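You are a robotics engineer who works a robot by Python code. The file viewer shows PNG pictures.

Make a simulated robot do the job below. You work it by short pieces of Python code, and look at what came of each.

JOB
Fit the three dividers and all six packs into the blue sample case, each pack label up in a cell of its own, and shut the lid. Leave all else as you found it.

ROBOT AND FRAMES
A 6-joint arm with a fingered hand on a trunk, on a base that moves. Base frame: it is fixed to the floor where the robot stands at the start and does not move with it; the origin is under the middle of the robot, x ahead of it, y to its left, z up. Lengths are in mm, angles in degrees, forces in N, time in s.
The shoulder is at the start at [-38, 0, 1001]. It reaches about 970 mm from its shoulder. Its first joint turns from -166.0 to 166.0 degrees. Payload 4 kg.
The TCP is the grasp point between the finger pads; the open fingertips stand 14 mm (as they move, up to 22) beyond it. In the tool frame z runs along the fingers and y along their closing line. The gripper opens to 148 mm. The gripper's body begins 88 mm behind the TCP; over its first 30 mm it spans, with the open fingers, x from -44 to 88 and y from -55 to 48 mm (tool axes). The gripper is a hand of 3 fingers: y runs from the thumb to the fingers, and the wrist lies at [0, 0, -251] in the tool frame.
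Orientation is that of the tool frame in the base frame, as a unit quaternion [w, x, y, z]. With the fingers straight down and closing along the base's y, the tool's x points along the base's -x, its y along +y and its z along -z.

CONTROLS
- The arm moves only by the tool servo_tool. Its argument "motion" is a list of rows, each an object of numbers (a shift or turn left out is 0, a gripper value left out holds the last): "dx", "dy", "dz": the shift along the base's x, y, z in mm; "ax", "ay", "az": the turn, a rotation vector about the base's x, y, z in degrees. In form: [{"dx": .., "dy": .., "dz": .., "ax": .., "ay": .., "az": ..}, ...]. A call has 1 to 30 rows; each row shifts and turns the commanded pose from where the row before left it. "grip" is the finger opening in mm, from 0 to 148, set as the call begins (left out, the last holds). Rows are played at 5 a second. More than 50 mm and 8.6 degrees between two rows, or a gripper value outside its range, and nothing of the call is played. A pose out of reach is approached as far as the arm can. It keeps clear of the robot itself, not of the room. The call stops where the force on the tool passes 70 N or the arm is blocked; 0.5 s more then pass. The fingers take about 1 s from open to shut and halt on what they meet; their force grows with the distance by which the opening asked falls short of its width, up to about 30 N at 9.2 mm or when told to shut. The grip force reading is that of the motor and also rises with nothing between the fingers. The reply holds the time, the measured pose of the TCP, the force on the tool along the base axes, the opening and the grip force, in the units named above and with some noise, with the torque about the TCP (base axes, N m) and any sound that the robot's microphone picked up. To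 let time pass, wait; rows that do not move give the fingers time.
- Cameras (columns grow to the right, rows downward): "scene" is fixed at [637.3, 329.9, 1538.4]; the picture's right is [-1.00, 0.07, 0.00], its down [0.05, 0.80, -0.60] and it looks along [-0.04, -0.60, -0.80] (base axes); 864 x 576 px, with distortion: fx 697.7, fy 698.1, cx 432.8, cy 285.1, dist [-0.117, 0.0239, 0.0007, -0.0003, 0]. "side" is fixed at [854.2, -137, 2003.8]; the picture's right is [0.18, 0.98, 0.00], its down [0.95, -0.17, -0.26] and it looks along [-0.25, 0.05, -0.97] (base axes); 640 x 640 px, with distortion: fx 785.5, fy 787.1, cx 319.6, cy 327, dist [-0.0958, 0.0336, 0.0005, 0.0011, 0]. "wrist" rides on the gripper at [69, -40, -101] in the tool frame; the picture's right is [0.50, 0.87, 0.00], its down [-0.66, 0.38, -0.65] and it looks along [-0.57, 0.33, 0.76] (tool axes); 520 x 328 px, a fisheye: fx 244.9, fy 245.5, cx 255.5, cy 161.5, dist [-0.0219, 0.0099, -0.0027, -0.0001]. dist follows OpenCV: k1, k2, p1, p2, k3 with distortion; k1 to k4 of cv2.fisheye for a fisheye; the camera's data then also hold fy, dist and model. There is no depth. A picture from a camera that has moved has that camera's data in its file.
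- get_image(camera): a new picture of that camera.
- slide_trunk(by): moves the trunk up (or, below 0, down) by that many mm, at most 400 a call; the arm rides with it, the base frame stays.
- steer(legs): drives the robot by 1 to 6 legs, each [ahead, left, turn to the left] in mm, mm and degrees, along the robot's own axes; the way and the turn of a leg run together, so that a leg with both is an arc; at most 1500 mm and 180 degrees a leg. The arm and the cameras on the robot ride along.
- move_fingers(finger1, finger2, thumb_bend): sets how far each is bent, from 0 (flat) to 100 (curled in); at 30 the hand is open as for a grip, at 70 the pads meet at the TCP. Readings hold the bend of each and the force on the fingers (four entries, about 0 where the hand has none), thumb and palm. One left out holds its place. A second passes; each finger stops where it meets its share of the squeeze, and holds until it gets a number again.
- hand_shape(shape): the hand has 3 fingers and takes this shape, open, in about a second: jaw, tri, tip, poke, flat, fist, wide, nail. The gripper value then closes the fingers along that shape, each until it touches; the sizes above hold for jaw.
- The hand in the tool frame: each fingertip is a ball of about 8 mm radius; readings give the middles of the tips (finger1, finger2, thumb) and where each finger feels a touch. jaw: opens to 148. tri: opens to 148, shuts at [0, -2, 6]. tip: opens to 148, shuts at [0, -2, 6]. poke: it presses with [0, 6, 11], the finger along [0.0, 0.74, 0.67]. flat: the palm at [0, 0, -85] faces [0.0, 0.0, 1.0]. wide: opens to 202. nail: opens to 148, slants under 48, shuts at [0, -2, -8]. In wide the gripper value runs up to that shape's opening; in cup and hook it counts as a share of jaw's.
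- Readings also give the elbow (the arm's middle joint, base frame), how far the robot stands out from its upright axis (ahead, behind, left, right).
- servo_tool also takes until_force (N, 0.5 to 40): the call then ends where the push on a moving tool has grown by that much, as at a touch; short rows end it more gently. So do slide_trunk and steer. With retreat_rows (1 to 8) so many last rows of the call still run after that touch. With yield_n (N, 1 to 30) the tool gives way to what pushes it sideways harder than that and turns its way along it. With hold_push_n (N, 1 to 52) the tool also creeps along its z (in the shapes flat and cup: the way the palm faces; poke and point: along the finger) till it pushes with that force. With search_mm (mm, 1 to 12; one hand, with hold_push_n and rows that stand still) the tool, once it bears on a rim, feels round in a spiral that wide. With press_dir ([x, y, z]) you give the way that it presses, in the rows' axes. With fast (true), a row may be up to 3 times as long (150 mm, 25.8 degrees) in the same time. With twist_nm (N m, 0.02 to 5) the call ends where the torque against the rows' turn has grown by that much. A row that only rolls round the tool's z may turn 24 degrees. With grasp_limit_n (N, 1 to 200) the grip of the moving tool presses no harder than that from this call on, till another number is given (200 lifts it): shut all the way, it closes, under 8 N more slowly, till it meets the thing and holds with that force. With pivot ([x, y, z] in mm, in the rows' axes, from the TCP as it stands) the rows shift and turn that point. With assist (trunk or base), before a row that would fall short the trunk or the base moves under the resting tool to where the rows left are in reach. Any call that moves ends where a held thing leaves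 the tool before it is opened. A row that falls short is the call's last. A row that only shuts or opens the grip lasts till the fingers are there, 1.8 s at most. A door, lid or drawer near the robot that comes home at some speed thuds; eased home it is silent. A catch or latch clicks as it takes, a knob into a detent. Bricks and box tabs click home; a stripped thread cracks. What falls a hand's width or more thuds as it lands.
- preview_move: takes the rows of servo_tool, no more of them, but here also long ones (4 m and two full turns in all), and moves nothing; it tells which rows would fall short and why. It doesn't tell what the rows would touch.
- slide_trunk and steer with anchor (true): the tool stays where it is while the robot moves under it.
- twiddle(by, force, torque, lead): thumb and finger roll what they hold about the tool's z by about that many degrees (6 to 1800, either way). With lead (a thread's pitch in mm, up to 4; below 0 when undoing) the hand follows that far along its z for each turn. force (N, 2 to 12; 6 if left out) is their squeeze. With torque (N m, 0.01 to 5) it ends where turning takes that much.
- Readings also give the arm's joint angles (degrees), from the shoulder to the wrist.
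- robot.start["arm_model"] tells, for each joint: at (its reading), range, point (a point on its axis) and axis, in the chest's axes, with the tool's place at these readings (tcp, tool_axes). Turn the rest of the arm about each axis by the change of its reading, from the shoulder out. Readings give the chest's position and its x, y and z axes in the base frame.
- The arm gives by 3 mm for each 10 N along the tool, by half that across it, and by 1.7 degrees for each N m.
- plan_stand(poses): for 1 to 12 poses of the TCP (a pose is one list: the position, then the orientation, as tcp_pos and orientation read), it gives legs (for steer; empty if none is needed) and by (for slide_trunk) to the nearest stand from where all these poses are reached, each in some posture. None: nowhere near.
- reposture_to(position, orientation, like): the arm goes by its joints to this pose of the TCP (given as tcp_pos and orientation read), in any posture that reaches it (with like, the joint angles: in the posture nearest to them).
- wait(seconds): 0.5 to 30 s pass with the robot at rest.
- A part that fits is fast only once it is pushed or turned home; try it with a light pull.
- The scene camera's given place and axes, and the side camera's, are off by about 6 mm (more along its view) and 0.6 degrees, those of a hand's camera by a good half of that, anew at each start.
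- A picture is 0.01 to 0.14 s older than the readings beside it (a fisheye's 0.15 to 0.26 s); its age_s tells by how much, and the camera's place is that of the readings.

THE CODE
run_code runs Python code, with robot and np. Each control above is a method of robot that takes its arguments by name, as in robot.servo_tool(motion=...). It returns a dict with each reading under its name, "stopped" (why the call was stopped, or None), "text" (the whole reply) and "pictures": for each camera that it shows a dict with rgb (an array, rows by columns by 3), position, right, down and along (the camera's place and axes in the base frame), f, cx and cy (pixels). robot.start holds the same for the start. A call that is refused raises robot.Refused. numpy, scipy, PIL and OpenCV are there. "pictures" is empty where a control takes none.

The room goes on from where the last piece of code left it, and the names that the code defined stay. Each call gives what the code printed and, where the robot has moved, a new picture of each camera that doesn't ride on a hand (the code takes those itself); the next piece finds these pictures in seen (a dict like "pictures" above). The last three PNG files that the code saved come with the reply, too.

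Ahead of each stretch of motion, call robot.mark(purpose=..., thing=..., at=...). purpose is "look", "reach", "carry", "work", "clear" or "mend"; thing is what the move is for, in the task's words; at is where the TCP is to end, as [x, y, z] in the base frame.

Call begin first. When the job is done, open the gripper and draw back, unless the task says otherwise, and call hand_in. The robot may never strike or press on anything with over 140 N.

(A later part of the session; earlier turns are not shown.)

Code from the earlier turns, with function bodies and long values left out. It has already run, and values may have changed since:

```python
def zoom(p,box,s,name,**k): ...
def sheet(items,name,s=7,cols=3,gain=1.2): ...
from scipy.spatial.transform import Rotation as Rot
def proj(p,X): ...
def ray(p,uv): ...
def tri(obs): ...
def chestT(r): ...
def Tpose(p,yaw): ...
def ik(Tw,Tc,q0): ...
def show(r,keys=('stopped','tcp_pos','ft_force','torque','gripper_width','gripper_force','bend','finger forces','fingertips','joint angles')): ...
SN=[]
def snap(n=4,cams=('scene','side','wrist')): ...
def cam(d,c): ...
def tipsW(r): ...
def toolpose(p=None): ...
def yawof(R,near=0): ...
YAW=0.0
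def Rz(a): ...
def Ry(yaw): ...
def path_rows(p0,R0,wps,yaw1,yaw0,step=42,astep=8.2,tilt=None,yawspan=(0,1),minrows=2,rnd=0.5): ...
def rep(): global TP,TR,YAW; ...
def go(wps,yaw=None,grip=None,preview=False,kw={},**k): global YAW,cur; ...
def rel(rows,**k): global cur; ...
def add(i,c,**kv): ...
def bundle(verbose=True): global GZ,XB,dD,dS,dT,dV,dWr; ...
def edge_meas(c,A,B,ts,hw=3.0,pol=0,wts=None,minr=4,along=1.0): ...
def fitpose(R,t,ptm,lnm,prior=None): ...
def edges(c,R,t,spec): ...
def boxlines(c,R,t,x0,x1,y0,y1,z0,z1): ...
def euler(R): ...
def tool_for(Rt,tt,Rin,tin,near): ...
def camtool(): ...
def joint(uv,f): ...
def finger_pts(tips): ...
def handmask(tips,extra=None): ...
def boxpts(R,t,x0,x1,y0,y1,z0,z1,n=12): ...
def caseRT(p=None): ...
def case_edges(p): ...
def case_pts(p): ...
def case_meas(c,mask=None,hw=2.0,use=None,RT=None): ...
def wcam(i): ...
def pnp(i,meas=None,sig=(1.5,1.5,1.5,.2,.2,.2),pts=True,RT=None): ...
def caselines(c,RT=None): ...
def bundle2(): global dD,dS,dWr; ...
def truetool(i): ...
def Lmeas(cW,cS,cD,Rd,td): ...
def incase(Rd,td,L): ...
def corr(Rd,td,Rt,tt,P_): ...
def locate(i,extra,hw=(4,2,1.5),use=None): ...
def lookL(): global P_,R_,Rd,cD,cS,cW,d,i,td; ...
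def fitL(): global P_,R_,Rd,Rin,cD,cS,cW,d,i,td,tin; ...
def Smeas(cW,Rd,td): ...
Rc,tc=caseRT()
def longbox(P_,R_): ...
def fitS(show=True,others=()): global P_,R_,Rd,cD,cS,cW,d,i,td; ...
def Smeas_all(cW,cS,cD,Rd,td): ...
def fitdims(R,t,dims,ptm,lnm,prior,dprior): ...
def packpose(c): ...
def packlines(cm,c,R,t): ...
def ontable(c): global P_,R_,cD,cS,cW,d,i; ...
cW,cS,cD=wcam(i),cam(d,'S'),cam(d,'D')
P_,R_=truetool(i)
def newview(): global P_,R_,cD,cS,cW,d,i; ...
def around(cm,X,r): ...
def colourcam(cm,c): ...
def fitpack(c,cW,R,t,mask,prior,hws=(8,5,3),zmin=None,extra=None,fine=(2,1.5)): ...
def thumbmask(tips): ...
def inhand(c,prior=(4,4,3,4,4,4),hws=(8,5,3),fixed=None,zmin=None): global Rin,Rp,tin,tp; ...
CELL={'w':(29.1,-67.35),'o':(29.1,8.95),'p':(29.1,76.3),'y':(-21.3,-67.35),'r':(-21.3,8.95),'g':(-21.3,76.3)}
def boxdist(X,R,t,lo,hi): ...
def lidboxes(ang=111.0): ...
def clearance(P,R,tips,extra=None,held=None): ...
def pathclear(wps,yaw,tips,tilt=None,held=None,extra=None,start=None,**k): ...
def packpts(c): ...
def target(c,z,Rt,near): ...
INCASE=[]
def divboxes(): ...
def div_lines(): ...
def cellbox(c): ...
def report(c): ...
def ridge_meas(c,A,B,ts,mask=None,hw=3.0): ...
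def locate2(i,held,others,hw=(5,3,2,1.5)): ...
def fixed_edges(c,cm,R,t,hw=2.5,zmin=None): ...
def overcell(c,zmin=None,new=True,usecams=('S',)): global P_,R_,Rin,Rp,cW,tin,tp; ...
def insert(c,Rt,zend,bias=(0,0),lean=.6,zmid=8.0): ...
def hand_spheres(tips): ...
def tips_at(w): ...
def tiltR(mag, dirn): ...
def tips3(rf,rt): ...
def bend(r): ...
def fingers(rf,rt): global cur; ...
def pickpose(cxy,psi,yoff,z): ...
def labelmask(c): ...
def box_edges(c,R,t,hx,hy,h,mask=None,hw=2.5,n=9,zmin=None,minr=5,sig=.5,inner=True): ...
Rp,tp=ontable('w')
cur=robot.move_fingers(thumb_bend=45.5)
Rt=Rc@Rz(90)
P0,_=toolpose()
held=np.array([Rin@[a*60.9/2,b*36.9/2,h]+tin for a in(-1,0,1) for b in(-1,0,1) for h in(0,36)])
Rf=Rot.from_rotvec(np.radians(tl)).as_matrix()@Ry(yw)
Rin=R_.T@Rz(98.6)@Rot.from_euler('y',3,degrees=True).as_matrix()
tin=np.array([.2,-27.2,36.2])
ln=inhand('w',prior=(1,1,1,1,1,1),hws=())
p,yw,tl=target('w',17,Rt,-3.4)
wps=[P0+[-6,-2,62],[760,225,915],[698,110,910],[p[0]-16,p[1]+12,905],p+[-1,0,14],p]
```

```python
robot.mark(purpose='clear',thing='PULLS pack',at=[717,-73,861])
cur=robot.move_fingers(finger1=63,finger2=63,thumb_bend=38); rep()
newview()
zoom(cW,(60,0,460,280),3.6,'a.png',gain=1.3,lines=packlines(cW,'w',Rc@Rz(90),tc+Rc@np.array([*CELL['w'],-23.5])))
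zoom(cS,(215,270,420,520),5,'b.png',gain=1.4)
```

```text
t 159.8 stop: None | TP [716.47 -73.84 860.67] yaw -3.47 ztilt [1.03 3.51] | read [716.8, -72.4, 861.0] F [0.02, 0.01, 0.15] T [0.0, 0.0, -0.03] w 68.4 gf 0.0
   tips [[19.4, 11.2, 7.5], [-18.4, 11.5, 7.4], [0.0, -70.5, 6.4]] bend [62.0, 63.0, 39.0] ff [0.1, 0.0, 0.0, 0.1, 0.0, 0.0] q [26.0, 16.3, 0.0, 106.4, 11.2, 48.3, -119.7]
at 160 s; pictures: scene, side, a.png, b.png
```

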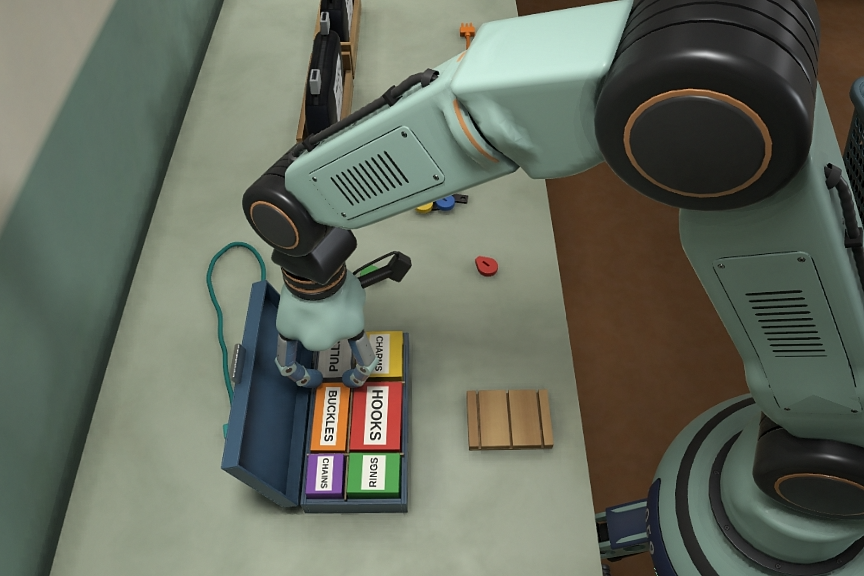

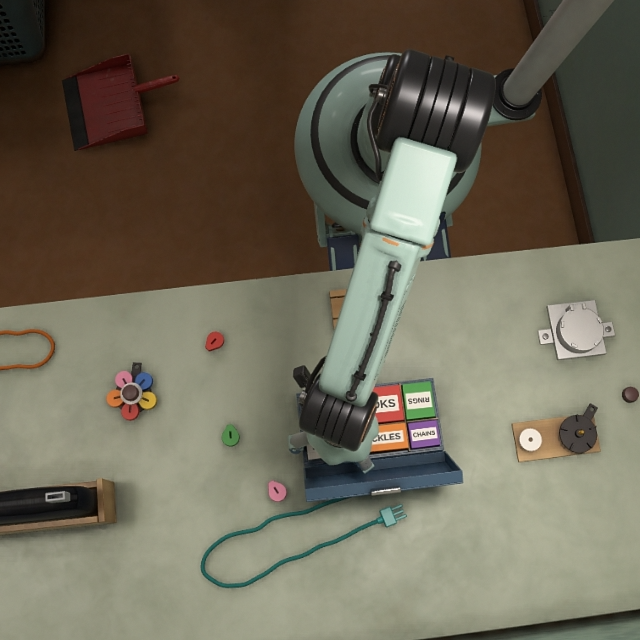

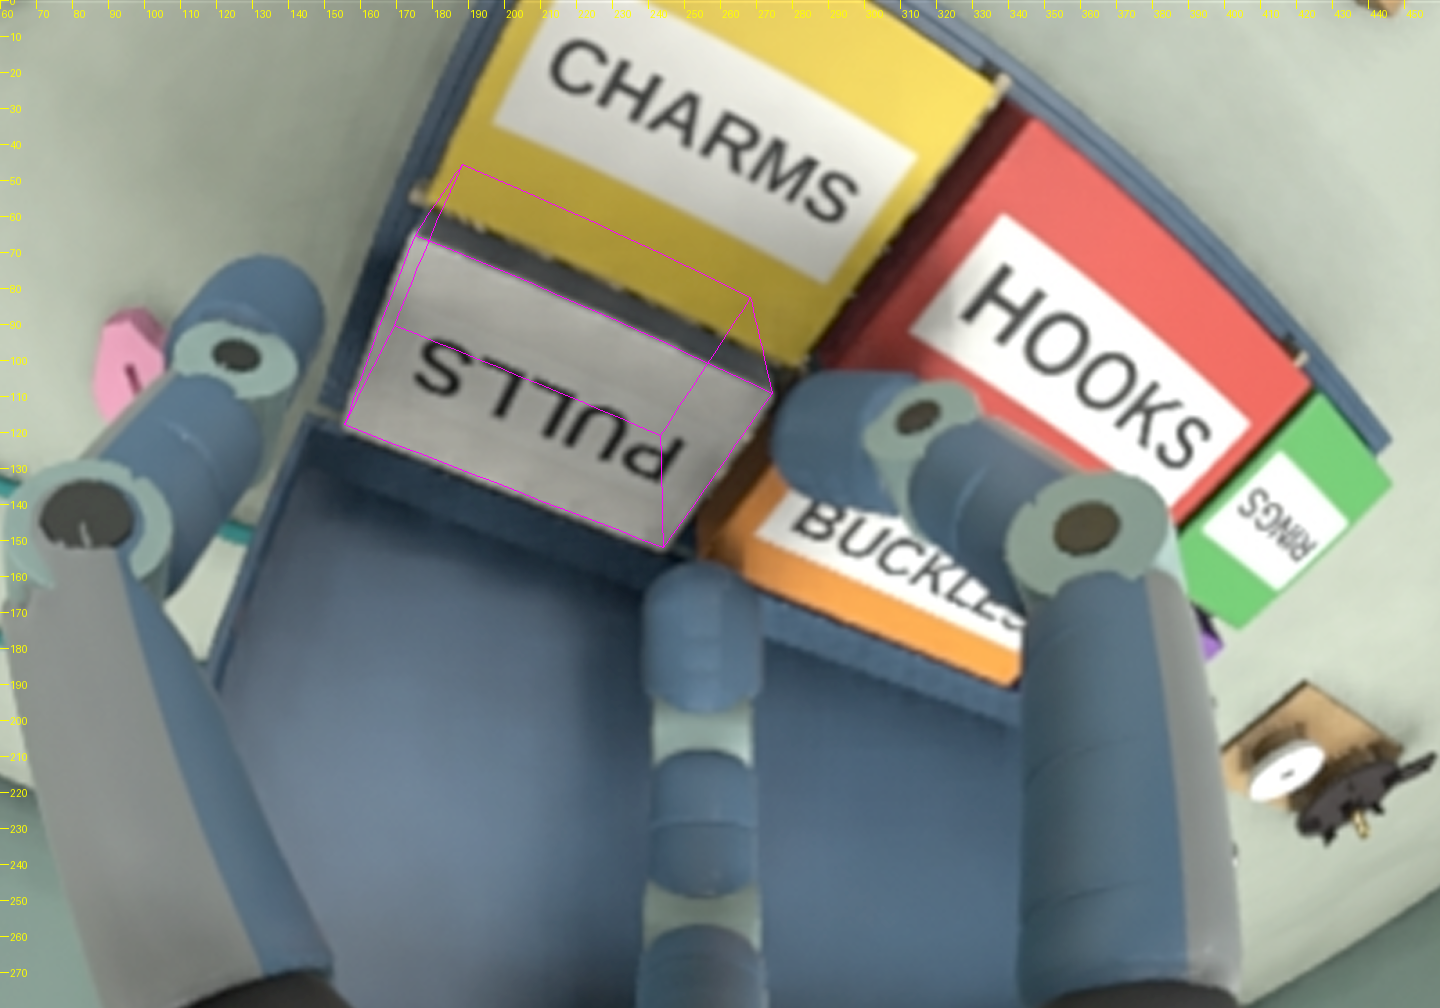

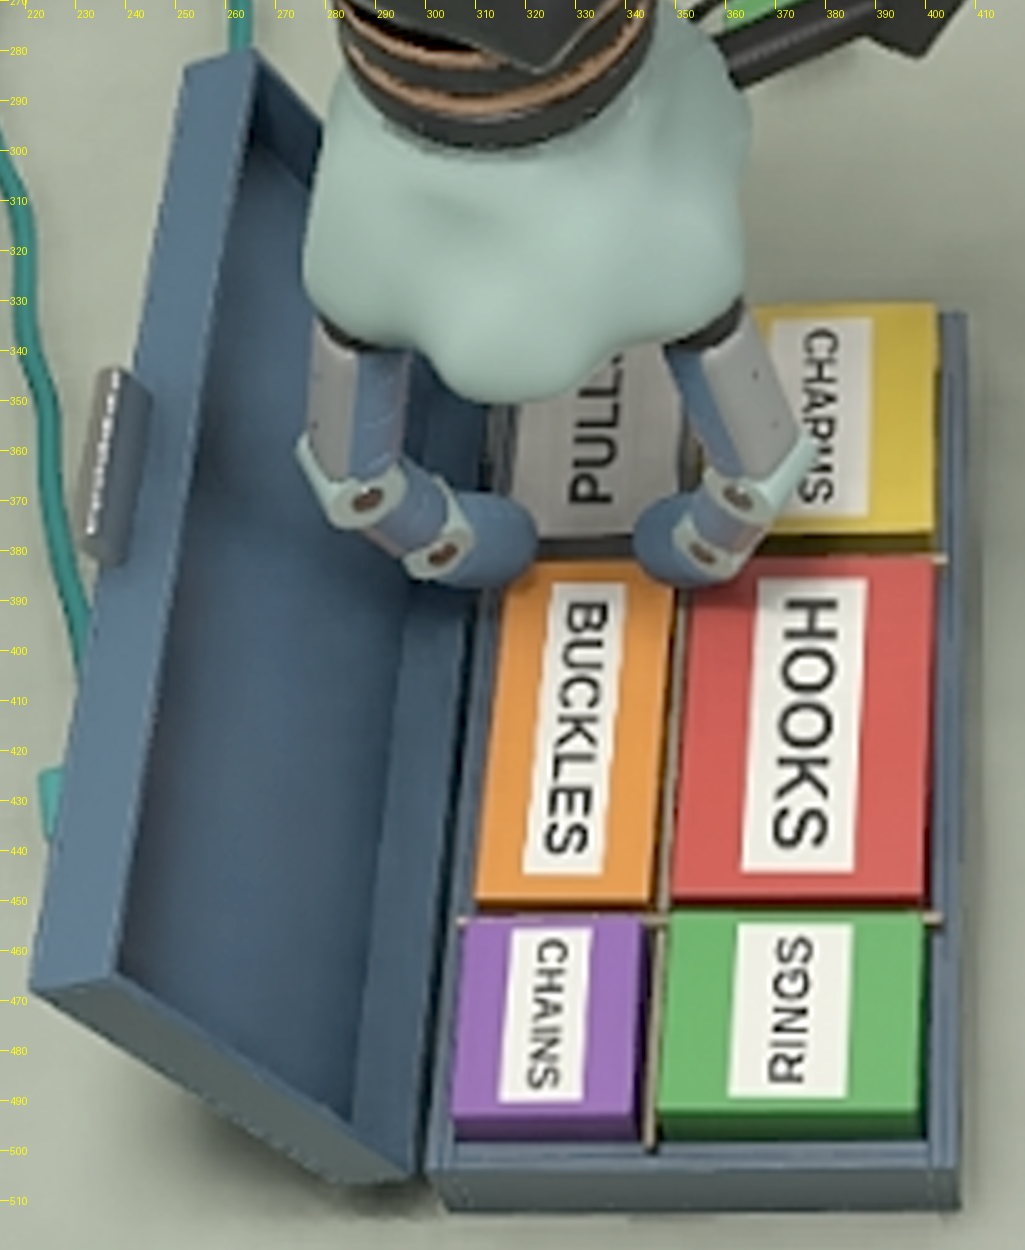

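```python
INCASE.append('w')
Rl,tl_,_,_=lidboxes()['handle']
Xh=tl_+Rl@np.array([8,0,14]); print(Xh)
cands=[]
for k in range(len(SN)):
    try: c=wcam(k)
    except Exception as e: continue
    v=Xh-c['position']; ang=np.degrees(np.arccos(v@c['along']/np.linalg.norm(v)))
    uv=proj(c,Xh)[0]
    if ang<75 and 10<uv[0]<510 and 10<uv[1]<318: cands.append(k); print(k,uv.round(),np.linalg.norm(v).round(),c['position'].round())
```

```text
[801.18181182 -35.53874938 936.28548698]
0 [209. 275.] 550.0 [ 316. -199. 1137.]
1 [352. 232.] 418.0 [ 595. -339. 1137.]
6 [405. 299.] 163.0 [661.  44. 961.]
7 [410. 308.] 158.0 [664.  43. 954.]
9 [417. 314.] 157.0 [664.  38. 953.]
12 [461. 300.] 367.0 [453.  79. 961.]
13 [459. 295.] 365.0 [456.  79. 974.]
21 [106. 304.] 213.0 [592. -10. 967.]
22 [105. 315.] 208.0 [596. -11. 957.]
26 [404. 316.] 338.0 [ 673. -345.  975.]
28 [391. 303.] 335.0 [ 663. -336.  994.]
29 [364. 298.] 141.0 [696.  50. 974.]
36 [ 50. 257.] 169.0 [646.  21. 970.]
37 [ 46. 276.] 166.0 [646.  22. 957.]
38 [ 45. 274.] 167.0 [646.  23. 958.]
41 [398. 283.] 184.0 [646.  55. 977.]
42 [400. 303.] 184.0 [645.  58. 962.]
43 [400. 302.] 183.0 [646.  57. 963.]
47 [489. 215.] 164.0 [643. -21. 977.]
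48 [507. 239.] 160.0 [643. -22. 956.]
49 [506. 238.] 160.0 [643. -22. 956.]
52 [325. 306.] 220.0 [655. 122. 982.]
58 [248. 301.] 182.0 [ 643. -113.  982.]
at 160 s; pictures: none, as the robot has not moved
```

```python
def lidpt(u,y,n): return tl_+Rl@np.array([u,y,n])
def boxlines(c,R,t,lo,hi):
    L=[]
    for ax in range(3):
        o=[k for k in range(3) if k!=ax]
        for a in (0,1):
            for b in (0,1):
                A=np.zeros(3);B=np.zeros(3)
                A[ax]=lo[ax];B[ax]=hi[ax]
                A[o[0]]=B[o[0]]=(lo,hi)[a][o[0]];A[o[1]]=B[o[1]]=(lo,hi)[b][o[1]]
                L.append(proj(c,t+np.linspace(A,B,8)@R.T))
    return L
it=[]
for c in [wcam(29),wcam(47),wcam(36),wcam(41),wcam(6),wcam(58)]:
    it.append((c,around(c,Xh,40),None,None))
sheet(it,'a.png',s=6,gain=1.4)
it=[]
for c in [cam(SN[54],'S'),cam(SN[56],'D')]:
    it.append((c,around(c,Xh,28),None,None)); 
for c in [cam(SN[54],'S'),cam(SN[56],'D')]:
    it.append((c,around(c,Xh,28),None,boxlines(c,Rl,tl_,(0,-20,9),(16,20,19))+boxlines(c,Rl,tl_,(-3,-105.5,0),(0,105.5,18.5))))
sheet(it,'b.png',s=11,cols=2,gain=1.4)
```

```text
at 160 s; pictures: a.png, b.png
```

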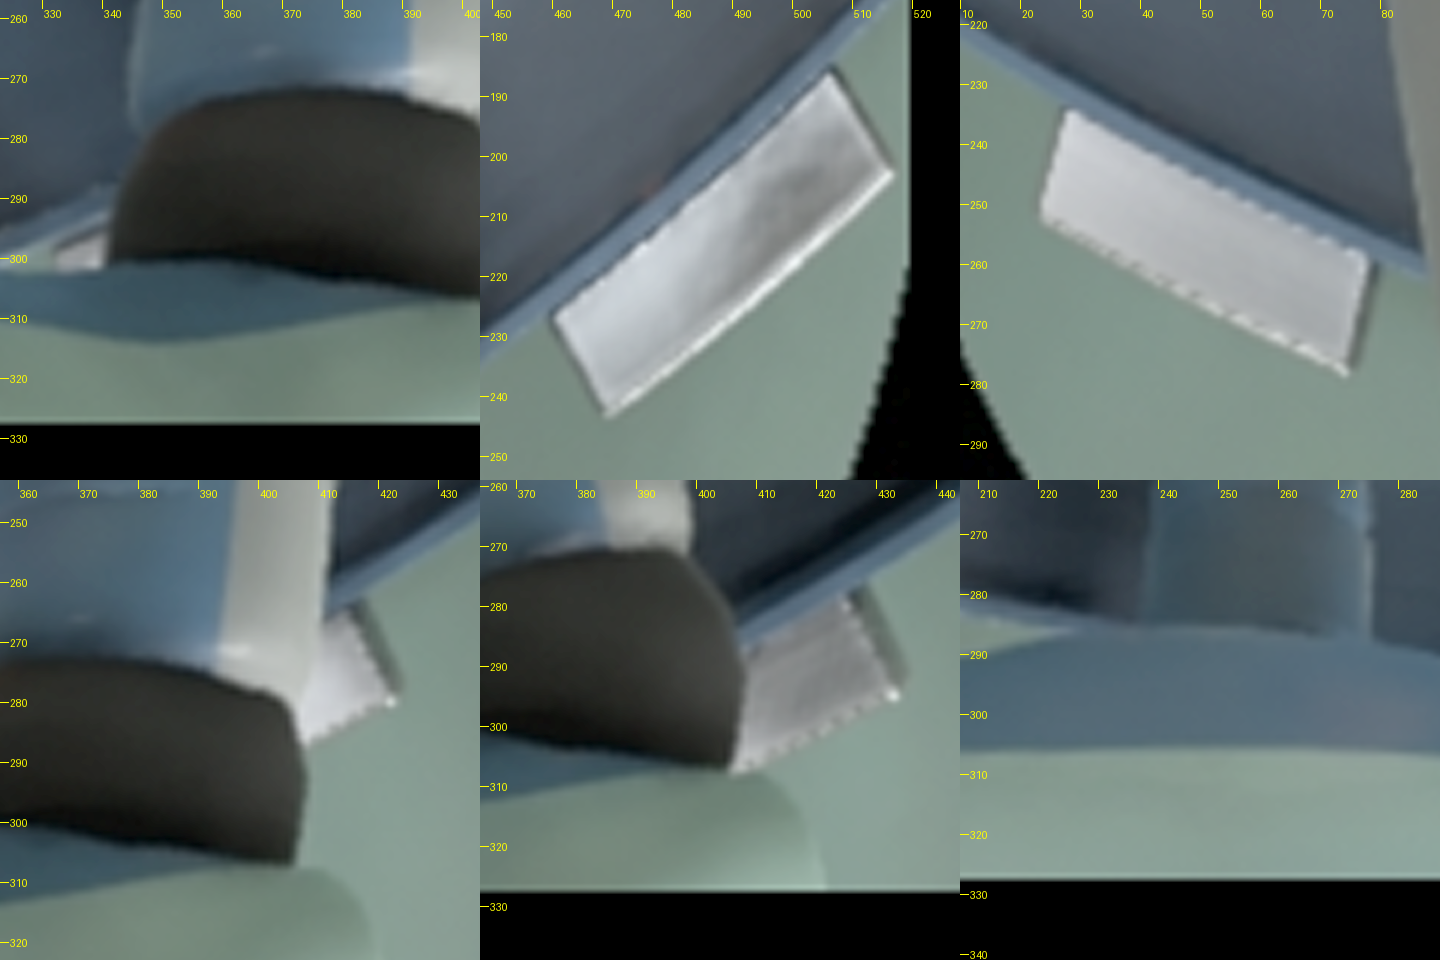

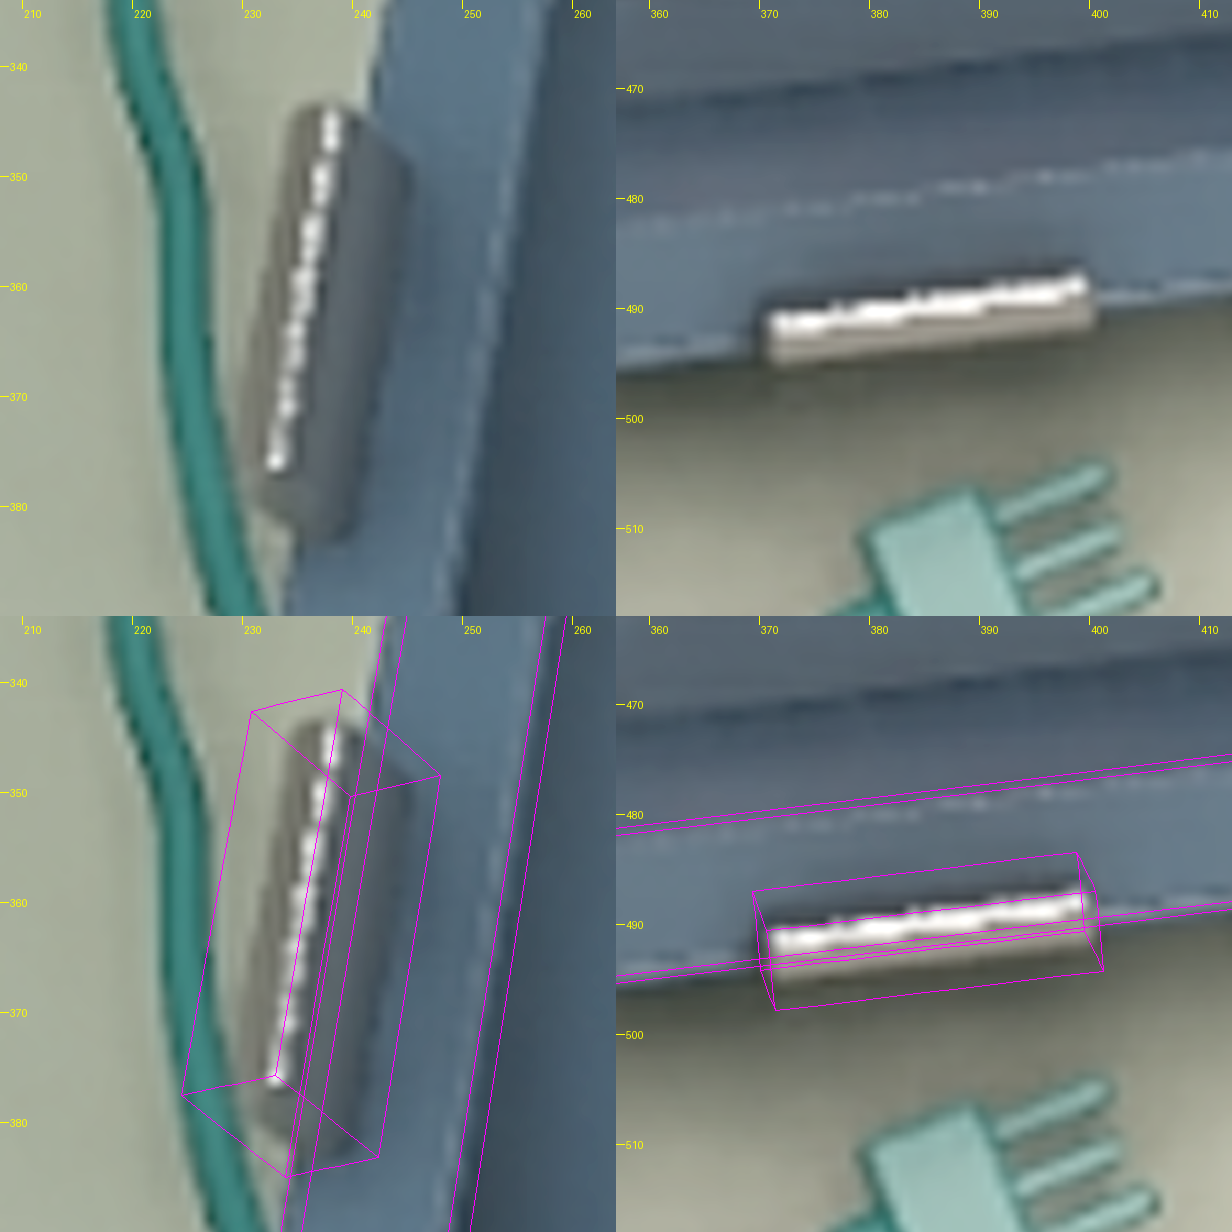

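```python
S_,D_=cam(SN[54],'S'),cam(SN[56],'D')
tolid=lambda X:((X-tl_)@Rl).round(1)
A=tri([(wcam(47),(469.5,243.5)),(wcam(36),(23,252)),(S_,(238.2,343.7)),(D_,(370.5,491))])
B=tri([(wcam(47),(517,203)),(wcam(36),(74.5,279)),(wcam(41),(423,280)),(wcam(6),(433.5,295)),(S_,(233,376.7)),(D_,(399.7,487.5))])
print('outer lower corners (u,y,n)',tolid(A),tolid(B))
def onplane(c,uv,p0,n): 
    d=ray(c,uv); return c['position']+d*((p0-c['position'])@n/(d@n))
print('root',tolid(onplane(S_,(245.3,349),tl_,Rl[:,0])),tolid(onplane(S_,(240,383),tl_,Rl[:,0])))
for uv in [(234,344.5),(229.3,378)]: print('outer upper',tolid(onplane(S_,uv,lidpt(13,0,0),Rl[:,0])))
for uv in [(371,495),(400.3,491.6)]: print('outer upper D',tolid(onplane(D_,uv,lidpt(13,0,0),Rl[:,0])))
print('lid corners: +y rim',tolid(tri([(S_,(238.5,464.5)),(D_,(462.5,470.5))])),' +y top',tolid(tri([(S_,(221,467.5)),(D_,(463.5,483))])))
it=[(S_,(215,440,325,520)),(D_,(425,435,480,490)),(wcam(52),(300,80,440,220)),(wcam(48),(260,120,360,220))]
it=[(it[0][0],it[0][1],None,boxlines(S_,Rl,tl_,(-110,-105.5,0),(0,105.5,18.5)))]+[(a,b,None,boxlines(a,Rl,tl_,(-110,-105.5,0),(0,105.5,18.5))) for a,b in it[1:]]
sheet(it,'a.png',s=6,cols=2,gain=1.5)
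```

```text
outer lower corners (u,y,n) [ 13.6 -19.1  11. ] [13.8 19.3 10.6]
root [  0.  -20.2  12.4] [-0.  19.1 12. ]
outer upper [ 13.  -19.1  17.1]
outer upper [13.  19.6 15.5]
outer upper D [ 13. -20.  16.]
outer upper D [13.  19.3 16.2]
lid corners: +y rim [  0.1 106.6   0.4]  +y top [  0.7 106.8  18.4]
at 160 s; pictures: a.png
```

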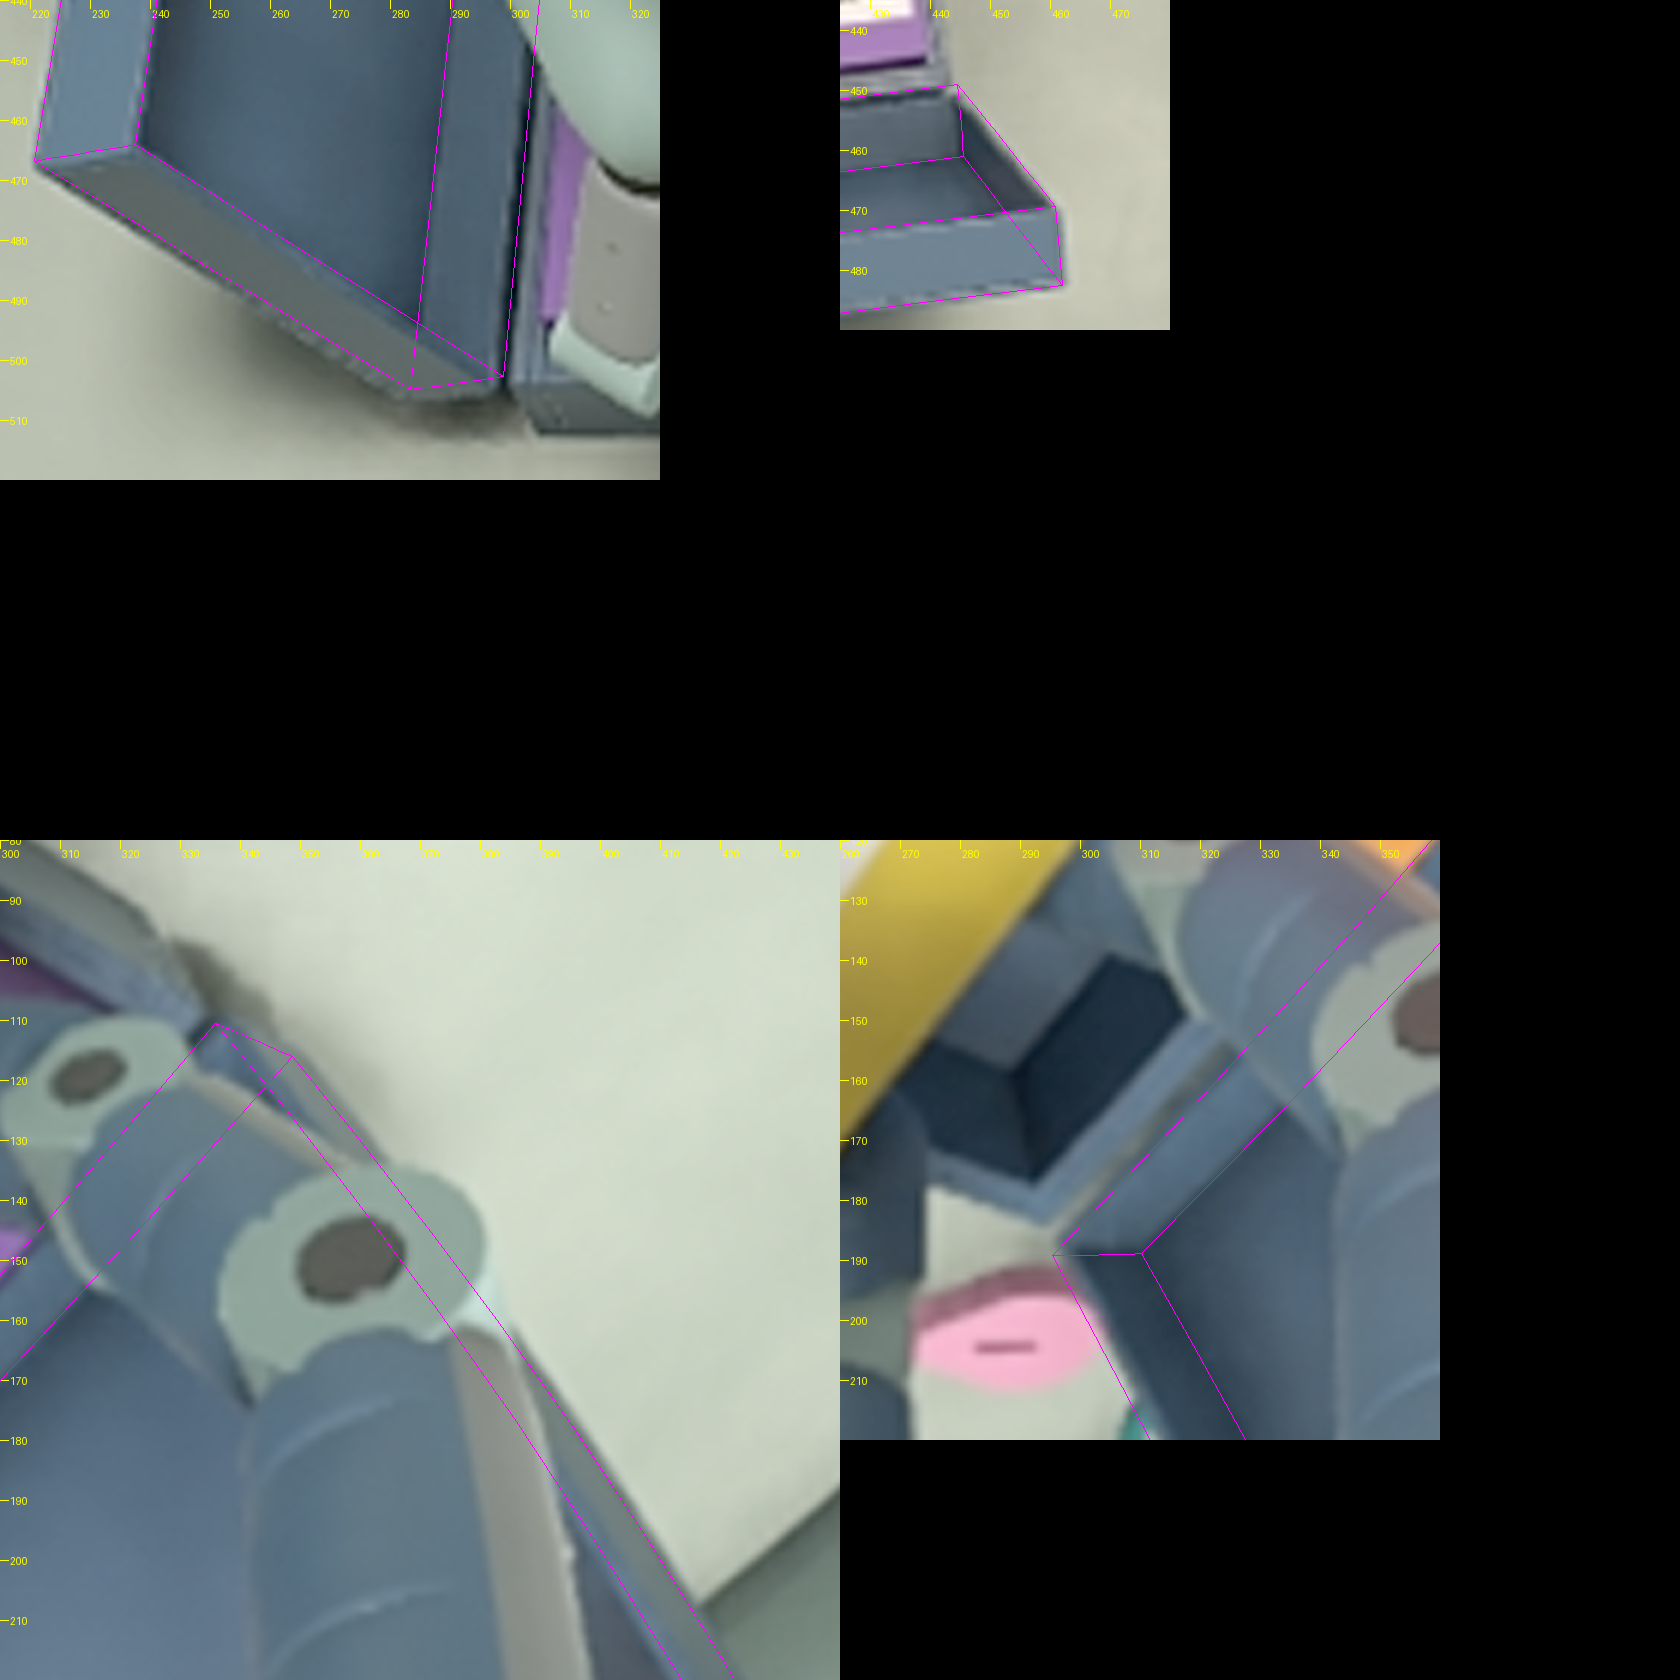

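```python
tips=np.array(cur['fingertips'])
def circ(c,X,r):
    v=X-c['position']; v/=np.linalg.norm(v); a=np.cross(v,[0,0,1.]); a/=np.linalg.norm(a); b=np.cross(v,a)
    th=np.linspace(0,2*np.pi,40); return proj(c,X+r*(np.outer(np.cos(th),a)+np.outer(np.sin(th),b)))
zoom(cW,(95,55,335,215),6,'a.png',gain=1.3,lines=[circ(cW,P_+R_@t,8.5) for t in tips])
zoom(cW,(95,55,335,215),6,'b.png',gain=1.3,lines=[circ(cW,P_+R_@(t+[0,0,3.7]),8.5) for t in tips])
print([ (j['range']) for j in robot.start['arm_model']['joints']] if 'joints' in robot.start['arm_model'] else robot.start['arm_model'])
```

```text
{'at': [23.92, 1.41, 0.0, 96.81, 4.8, 71.49, -115.04], 'range': [[-164.0, 164.0], [-84.0, 118.0], [0.0, 0.0], [2.0, 147.0], [-164.0, 164.0], [-115.0, 115.0], [-172.0, 172.0]], 'point': [[30.0, 0.0, -167.5], [30.0, 0.0, 0.0], [32.5, -1.1, 112.3], [73.2, -19.2, 373.4], [178.2, -65.7, 395.2], [390.8, -160.1, 361.6], [404.5, -160.1, 292.9]], 'axis': [[0.0, 0.0, -1.0], [0.4055, 0.9141, 0.0], [0.0, 0.0, 0.0], [0.4055, 0.9141, 0.0], [0.9047, -0.4014, -0.143], [0.415, 0.906, 0.0829], [0.1959, -0.0001, -0.9806]], 'slides': [False, False, False, False, False, False, False], 'tcp': [439.9, -160.1, 115.7], 'tool_axes': [[-0.9806, -0.0001, -0.1959], [-0.0001, 1.0, -0.0001], [0.1959, -0.0001, -0.9806]]}
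at 160 s; pictures: a.png, b.png
```

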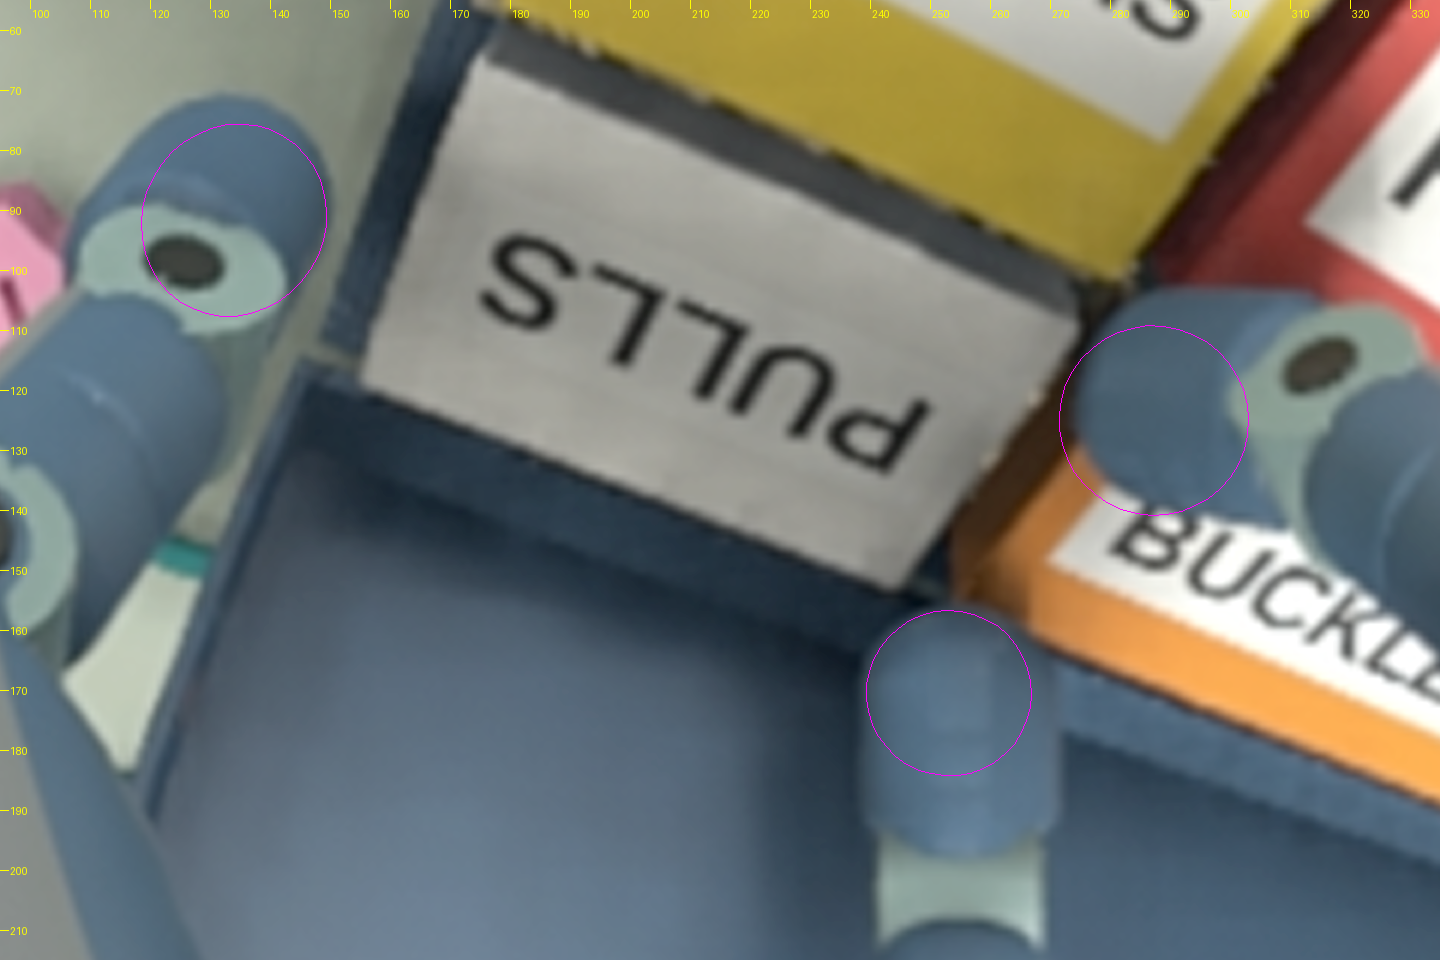

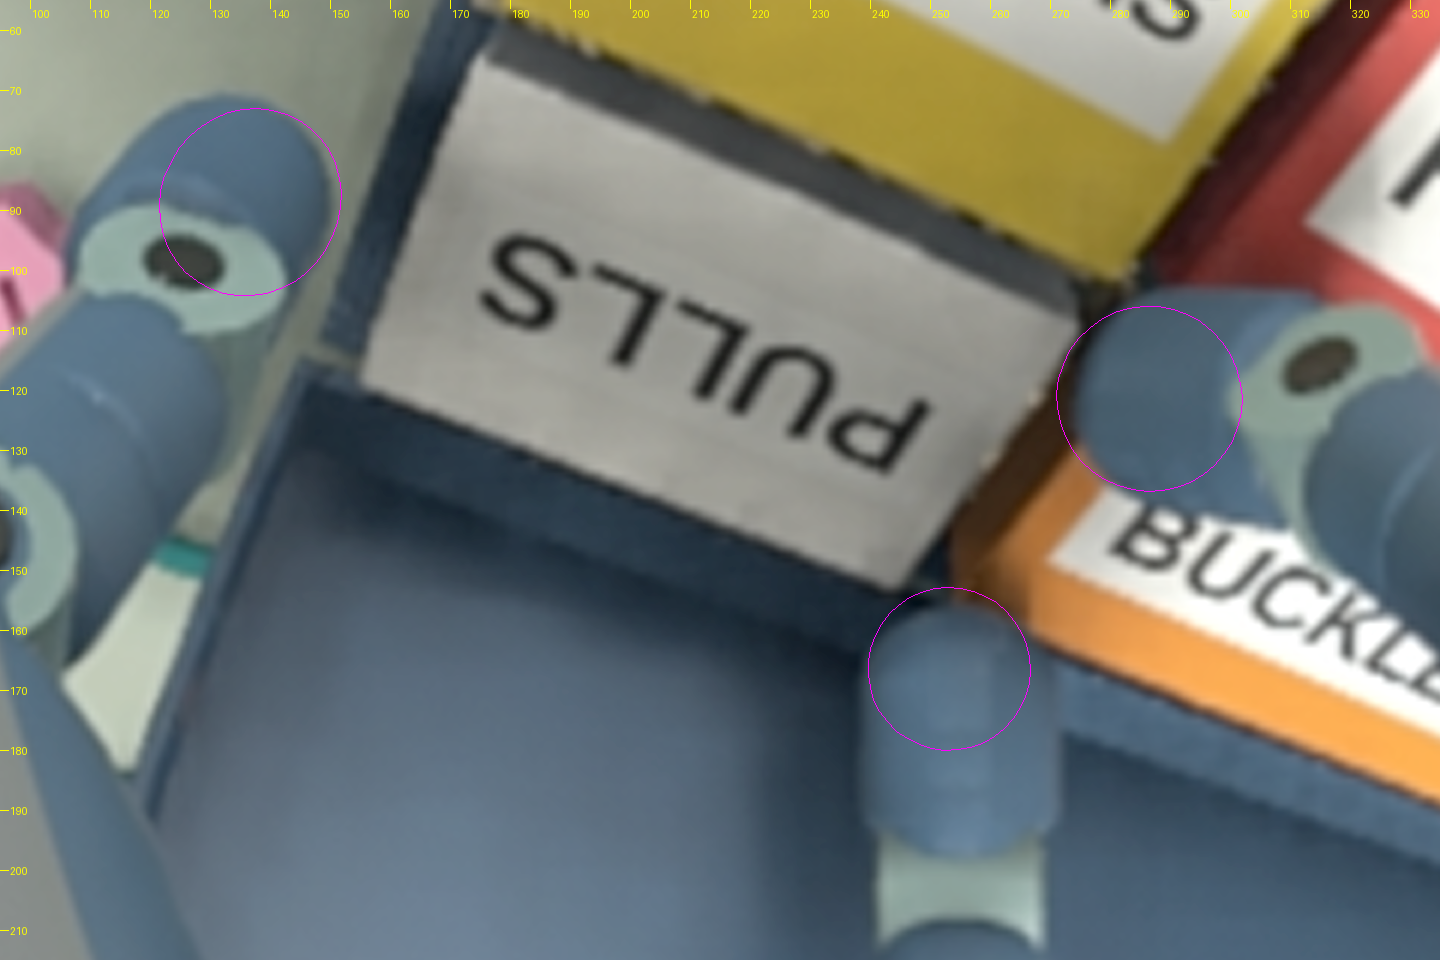

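```python
HG=np.array([56.5,0,2.0]); eyc=Rc[:,1]; PSI=-93.39
def lidframe(a):
    a=np.radians(a); u=np.array([-np.cos(a),0,np.sin(a)]); n=np.array([np.sin(a),0,np.cos(a)])
    return Rc@np.stack([u,[0,1,0],n],1), tc+Rc@(HG+111.9*u-2*n)
RB=21.5; THB=np.array([0,-(RB+1.5),7.5]); FB=np.array([(RB+1.5)*.866,(RB+1.5)*.5,7.5])
def pitch(a): return 30-49*np.clip(a,0,200)/109.2
def arcpose(a,u=13.5,n=1.0):
    R=Rot.from_rotvec(np.radians(-pitch(a))*eyc).as_matrix()@Ry(PSI); Rl_,t_=lidframe(a)
    return t_+Rl_@np.array([u,0,n])-R@THB,R
for a in (109.2,90,70,50,30,10,0):
    P,R=arcpose(a); Rl_,t_=lidframe(a); print(a,P.round(1),round(pitch(a),1),'finger in lid',((P+R@FB-t_)@Rl_).round(1),'wrist',(P-251*R[:,2]).round())
def rows_between(poses):
    return [np.r_[b[0]-a[0],np.degrees(Rot.from_matrix(b[1]@a[1].T).as_rotvec())] for a,b in zip(poses[:-1],poses[1:])]
asrows=lambda rows:[dict(zip(('dx','dy','dz','ax','ay','az'),map(float,q))) for q in rows]
Pg,Rg=arcpose(109.2); Ph=Pg-24*Rg[:,2]; tlt=-pitch(109.2)*eyc
wps=[[706,-68,905],[722,-55,985],Ph+[-12,0,22],Ph]
tipsG=tips_at(27)
pathclear(wps,PSI,tipsG,tlt,yawspan=(0.15,0.85)); pathclear(wps,PSI,np.array(cur['fingertips']),tlt,yawspan=(0.15,0.85))
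P0,R0=toolpose()
rows=path_rows(P0,R0,wps,PSI,yawof(R0,YAW),tilt=tlt,yawspan=(0.15,0.85))
poses=[(Ph,Rg)]+[arcpose(a) for a in (109.2,95,80,65,50,35,20,10,0,-3)]
print(len(rows),robot.preview_move(motion=rows+asrows(rows_between(poses)))['text'])
```

```text
109.2 [811.4 -36.1 946.9] -19.0 finger in lid [13.6 19.9 35.5] wrist [ 893.  -41. 1184.]
90 [770.  -33.7 957.2] -10.4 finger in lid [ 7.3 19.9 34.9] wrist [ 815.  -36. 1204.]
70 [726.4 -31.1 953. ] -1.4 finger in lid [ 0.9 19.9 33.1] wrist [ 733.  -31. 1204.]
50 [687.6 -28.8 934.4] 7.6 finger in lid [-5.  19.9 30.1] wrist [ 655.  -27. 1183.]
30 [658.  -27.1 904.1] 16.5 finger in lid [-10.2  19.9  26. ] wrist [ 587.  -23. 1145.]
10 [641.1 -26.1 866. ] 25.5 finger in lid [-14.6  19.9  21. ] wrist [ 533.  -20. 1093.]
0 [638.  -25.9 845.5] 30.0 finger in lid [-16.4  19.9  18.3] wrist [ 513.  -18. 1063.]
18 rows; least room {'lidtop': 16.4, 'lidfront': 16.9, 'lidback': 14.9, 'lidm': 36.6, 'lidp': 82.8, 'handle': 15.0}
18 rows; least room {'lidtop': 16.4, 'lidfront': 16.9, 'lidback': 13.7, 'lidm': 23.2, 'lidp': 81.7, 'handle': 14.7}
18 would fall short: row 28 (row 28: joint 3 at its end (1 is at the shoulder); short by 8.0 mm and 0.0 degrees; the last pose is in reach with the trunk moved by -50.0 mm; with assist the robot looks for a place from which the rows are in reach)
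fingertips at the last pose, as now bent (base frame): [[652.0, -6.0, 838.0], [650.0, -43.0, 838.0], [580.0, -21.0, 799.0]]
at 160 s; pictures: scene, side
```

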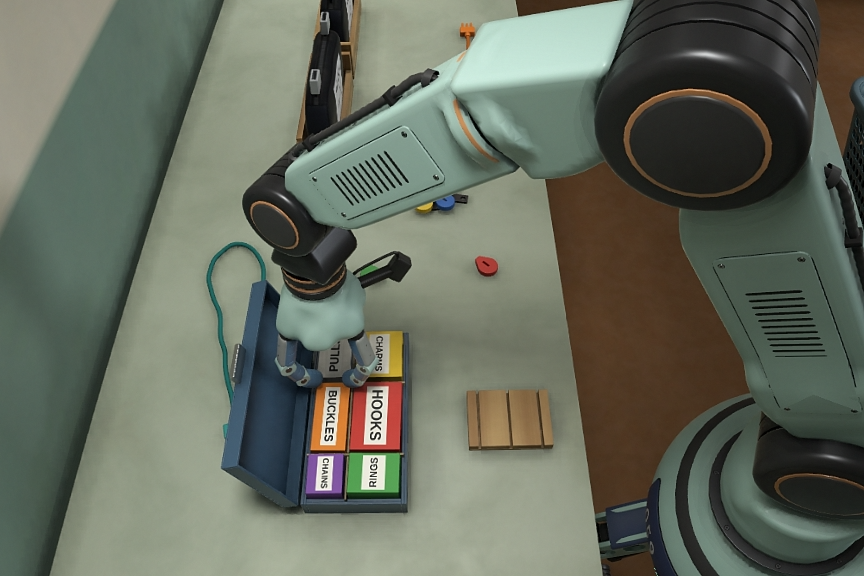

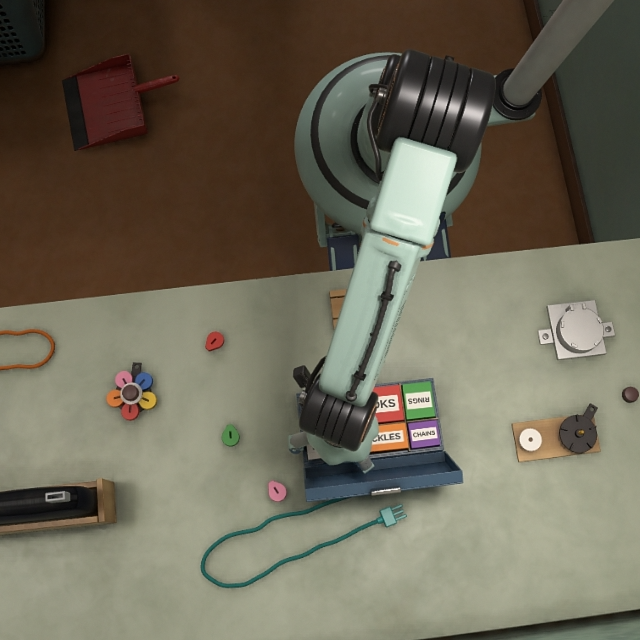

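```python
WG=70; RB=8+WG/2; THB=np.array([0,-(RB+1.5),7.5]); FB=np.array([0,(RB+1.5)*.5,7.5]); TH0,TH1=-13,28
Rp_=lambda th:Rot.from_rotvec(np.radians(-th)*eyc).as_matrix()@Ry(PSI)
def fpose(a,u=-10,n=28.5,th=TH0):
    R=Rp_(th); L,t=lidframe(a); return t+L@np.array([u,0,n])-R@FB,R
def polar(X):
    q=(X-tc)@Rc-HG; return np.hypot(q[0],q[2]),np.degrees(np.arctan2(q[2],-q[0]))
for a in (114,105,97,90,85,80):
    P,R=fpose(a); print(a,P.round(1),'thumb polar',np.round(polar(P+R@THB),1))
AT0=68
def pitch(a): return TH1+(TH0-TH1)*np.clip(a/AT0,0,1)
def tpose(a,u=15,n=0.0):
    R=Rp_(pitch(a)); L,t=lidframe(a); return t+L@np.array([u,0,n])-R@THB,R
for a in (68,60,50,40,30,20,10,5,0,-3):
    P,R=tpose(a); L,t=lidframe(a); q,e=ik(np.r_[np.c_[R,P],[[0,0,0,1]]],chestT(cur),[25,20,0,100,10,40,-20])
    print(a,P.round(1),round(pitch(a),1),'finger in lid',((P+R@FB-t)@L).round(1),q.round(),round(e,2))
Pg,Rg=fpose(111,n=34); tlt=-TH0*eyc
wps=[[706,-68,905],[716,-52,990],Pg-62*Rg[:,2]+[-8,0,0],Pg-30*Rg[:,2],Pg]
pathclear(wps,PSI,tips_at(WG),tlt,yawspan=(0.12,0.72))
P0,R0=toolpose()
rowsA=path_rows(P0,R0,wps,PSI,yawof(R0,YAW),tilt=tlt,yawspan=(0.12,0.72))
P=P0.copy();R=R0.copy()
for k,r in enumerate(rowsA):
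    P=P+[r['dx'],r['dy'],r['dz']]; R=Rot.from_rotvec(np.radians([r['ax'],r['ay'],r['az']])).as_matrix()@R
    print(k,P.round(),min(clearance(P,R,tips_at(WG)).values()),min(clearance(P,R,np.array(cur['fingertips'])).values()))
print(robot.preview_move(motion=rowsA+asrows(rows_between([(Pg,Rg),fpose(97),tpose(68),tpose(45),tpose(20),tpose(0),tpose(-3)])))['text'])
```

```text
114 [792.6 -35.  923.2] thumb polar [97.3 90.4]
105 [779.  -34.2 932.4] thumb polar [107.4  83. ]
97 [765.7 -33.4 938.8] thumb polar [116.   76.9]
90 [753.5 -32.7 942.7] thumb polar [123.1  71.8]
85 [744.6 -32.2 944.7] thumb polar [128.   68.2]
80 [735.5 -31.6 945.8] thumb polar [132.7  64.7]
68 [742.7 -32.1 942.7] -13.0 finger in lid [-23.3  -0.   54.7] [ 17.  19.   0.  87.   0.  76. -14.] 0.0
60 [727.  -31.1 938.5] -8.2 finger in lid [-26.3  -0.   52.5] [ 18.  14.   0.  95.   2.  68. -15.] 0.0
50 [708.8 -30.1 930.3] -2.1 finger in lid [-29.8  -0.   49.5] [ 20.   8.   0. 105.   4.  58. -18.] 0.0
40 [692.5 -29.1 919.1] 3.9 finger in lid [-33.1  -0.   46.3] [ 21.   4.   0. 114.   7.  48. -22.] 0.0
30 [678.8 -28.3 905.3] 9.9 finger in lid [-36.2  -0.   42.8] [ 23.   0.   0. 122.  12.  38. -28.] 0.0
20 [668.  -27.7 889.5] 15.9 finger in lid [-39.   -0.   39.2] [ 25.  -2.   0. 130.  22.  28. -39.] 0.0
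10 [660.3 -27.2 872.2] 22.0 finger in lid [-41.6  -0.   35.3] [ 27.  -2.   0. 137.  43.  19. -61.] 0.0
5 [657.8 -27.  863.2] 25.0 finger in lid [-42.8  -0.   33.4] [ 27.  -1.   0. 140.  62.  16. -80.] 0.0
0 [656.1 -26.9 854. ] 28.0 finger in lid [-43.9  -0.   31.3] [  28.   -0.    0.  143.   85.   16. -104.] 0.0
-3 [656.3 -27.  847.4] 28.0 finger in lid [-45.5  -0.   28.2] [ 28.   1.   0. 143. -90. -16.  70.] 0.0
21 rows; least room {'lidtop': 2.7, 'lidfront': 2.7, 'lidback': 15.4, 'lidm': 27.1, 'lidp': 50.3, 'handle': 9.4}
0 [715. -73. 866.] 7.3 17.1
1 [713. -72. 877.] 10.3 17.0
2 [710. -70. 890.] 12.2 18.1
3 [708. -68. 903.] 12.2 19.2
4 [708. -66. 916.] 12.3 22.4
5 [709. -63. 929.] 12.8 26.2
6 [710. -61. 942.] 16.1 30.8
7 [712. -58. 955.] 20.9 36.5
8 [716. -56. 967.] 24.9 41.3
9 [724. -52. 978.] 28.7 42.8
10 [735. -49. 984.] 30.8 40.9
11 [747. -46. 987.] 30.6 37.3
12 [760. -43. 987.] 27.9 29.9
13 [773. -41. 987.] 24.7 23.8
14 [786. -38. 986.] 22.5 20.0
15 [797. -36. 979.] 21.6 14.3
16 [800. -36. 966.] 13.8 3.2
17 [799. -35. 953.] 9.4 -9.4
18 [797. -35. 940.] 3.7 -8.7
19 [794. -35. 929.] 3.4 -6.6
20 [793. -35. 925.] 4.0 -6.0
every row is in reach
fingertips at the last pose, as now bent (base frame): [[670.0, -8.0, 846.0], [668.0, -45.0, 846.0], [597.0, -23.0, 809.0]]
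at 160 s; pictures: scene, side
```

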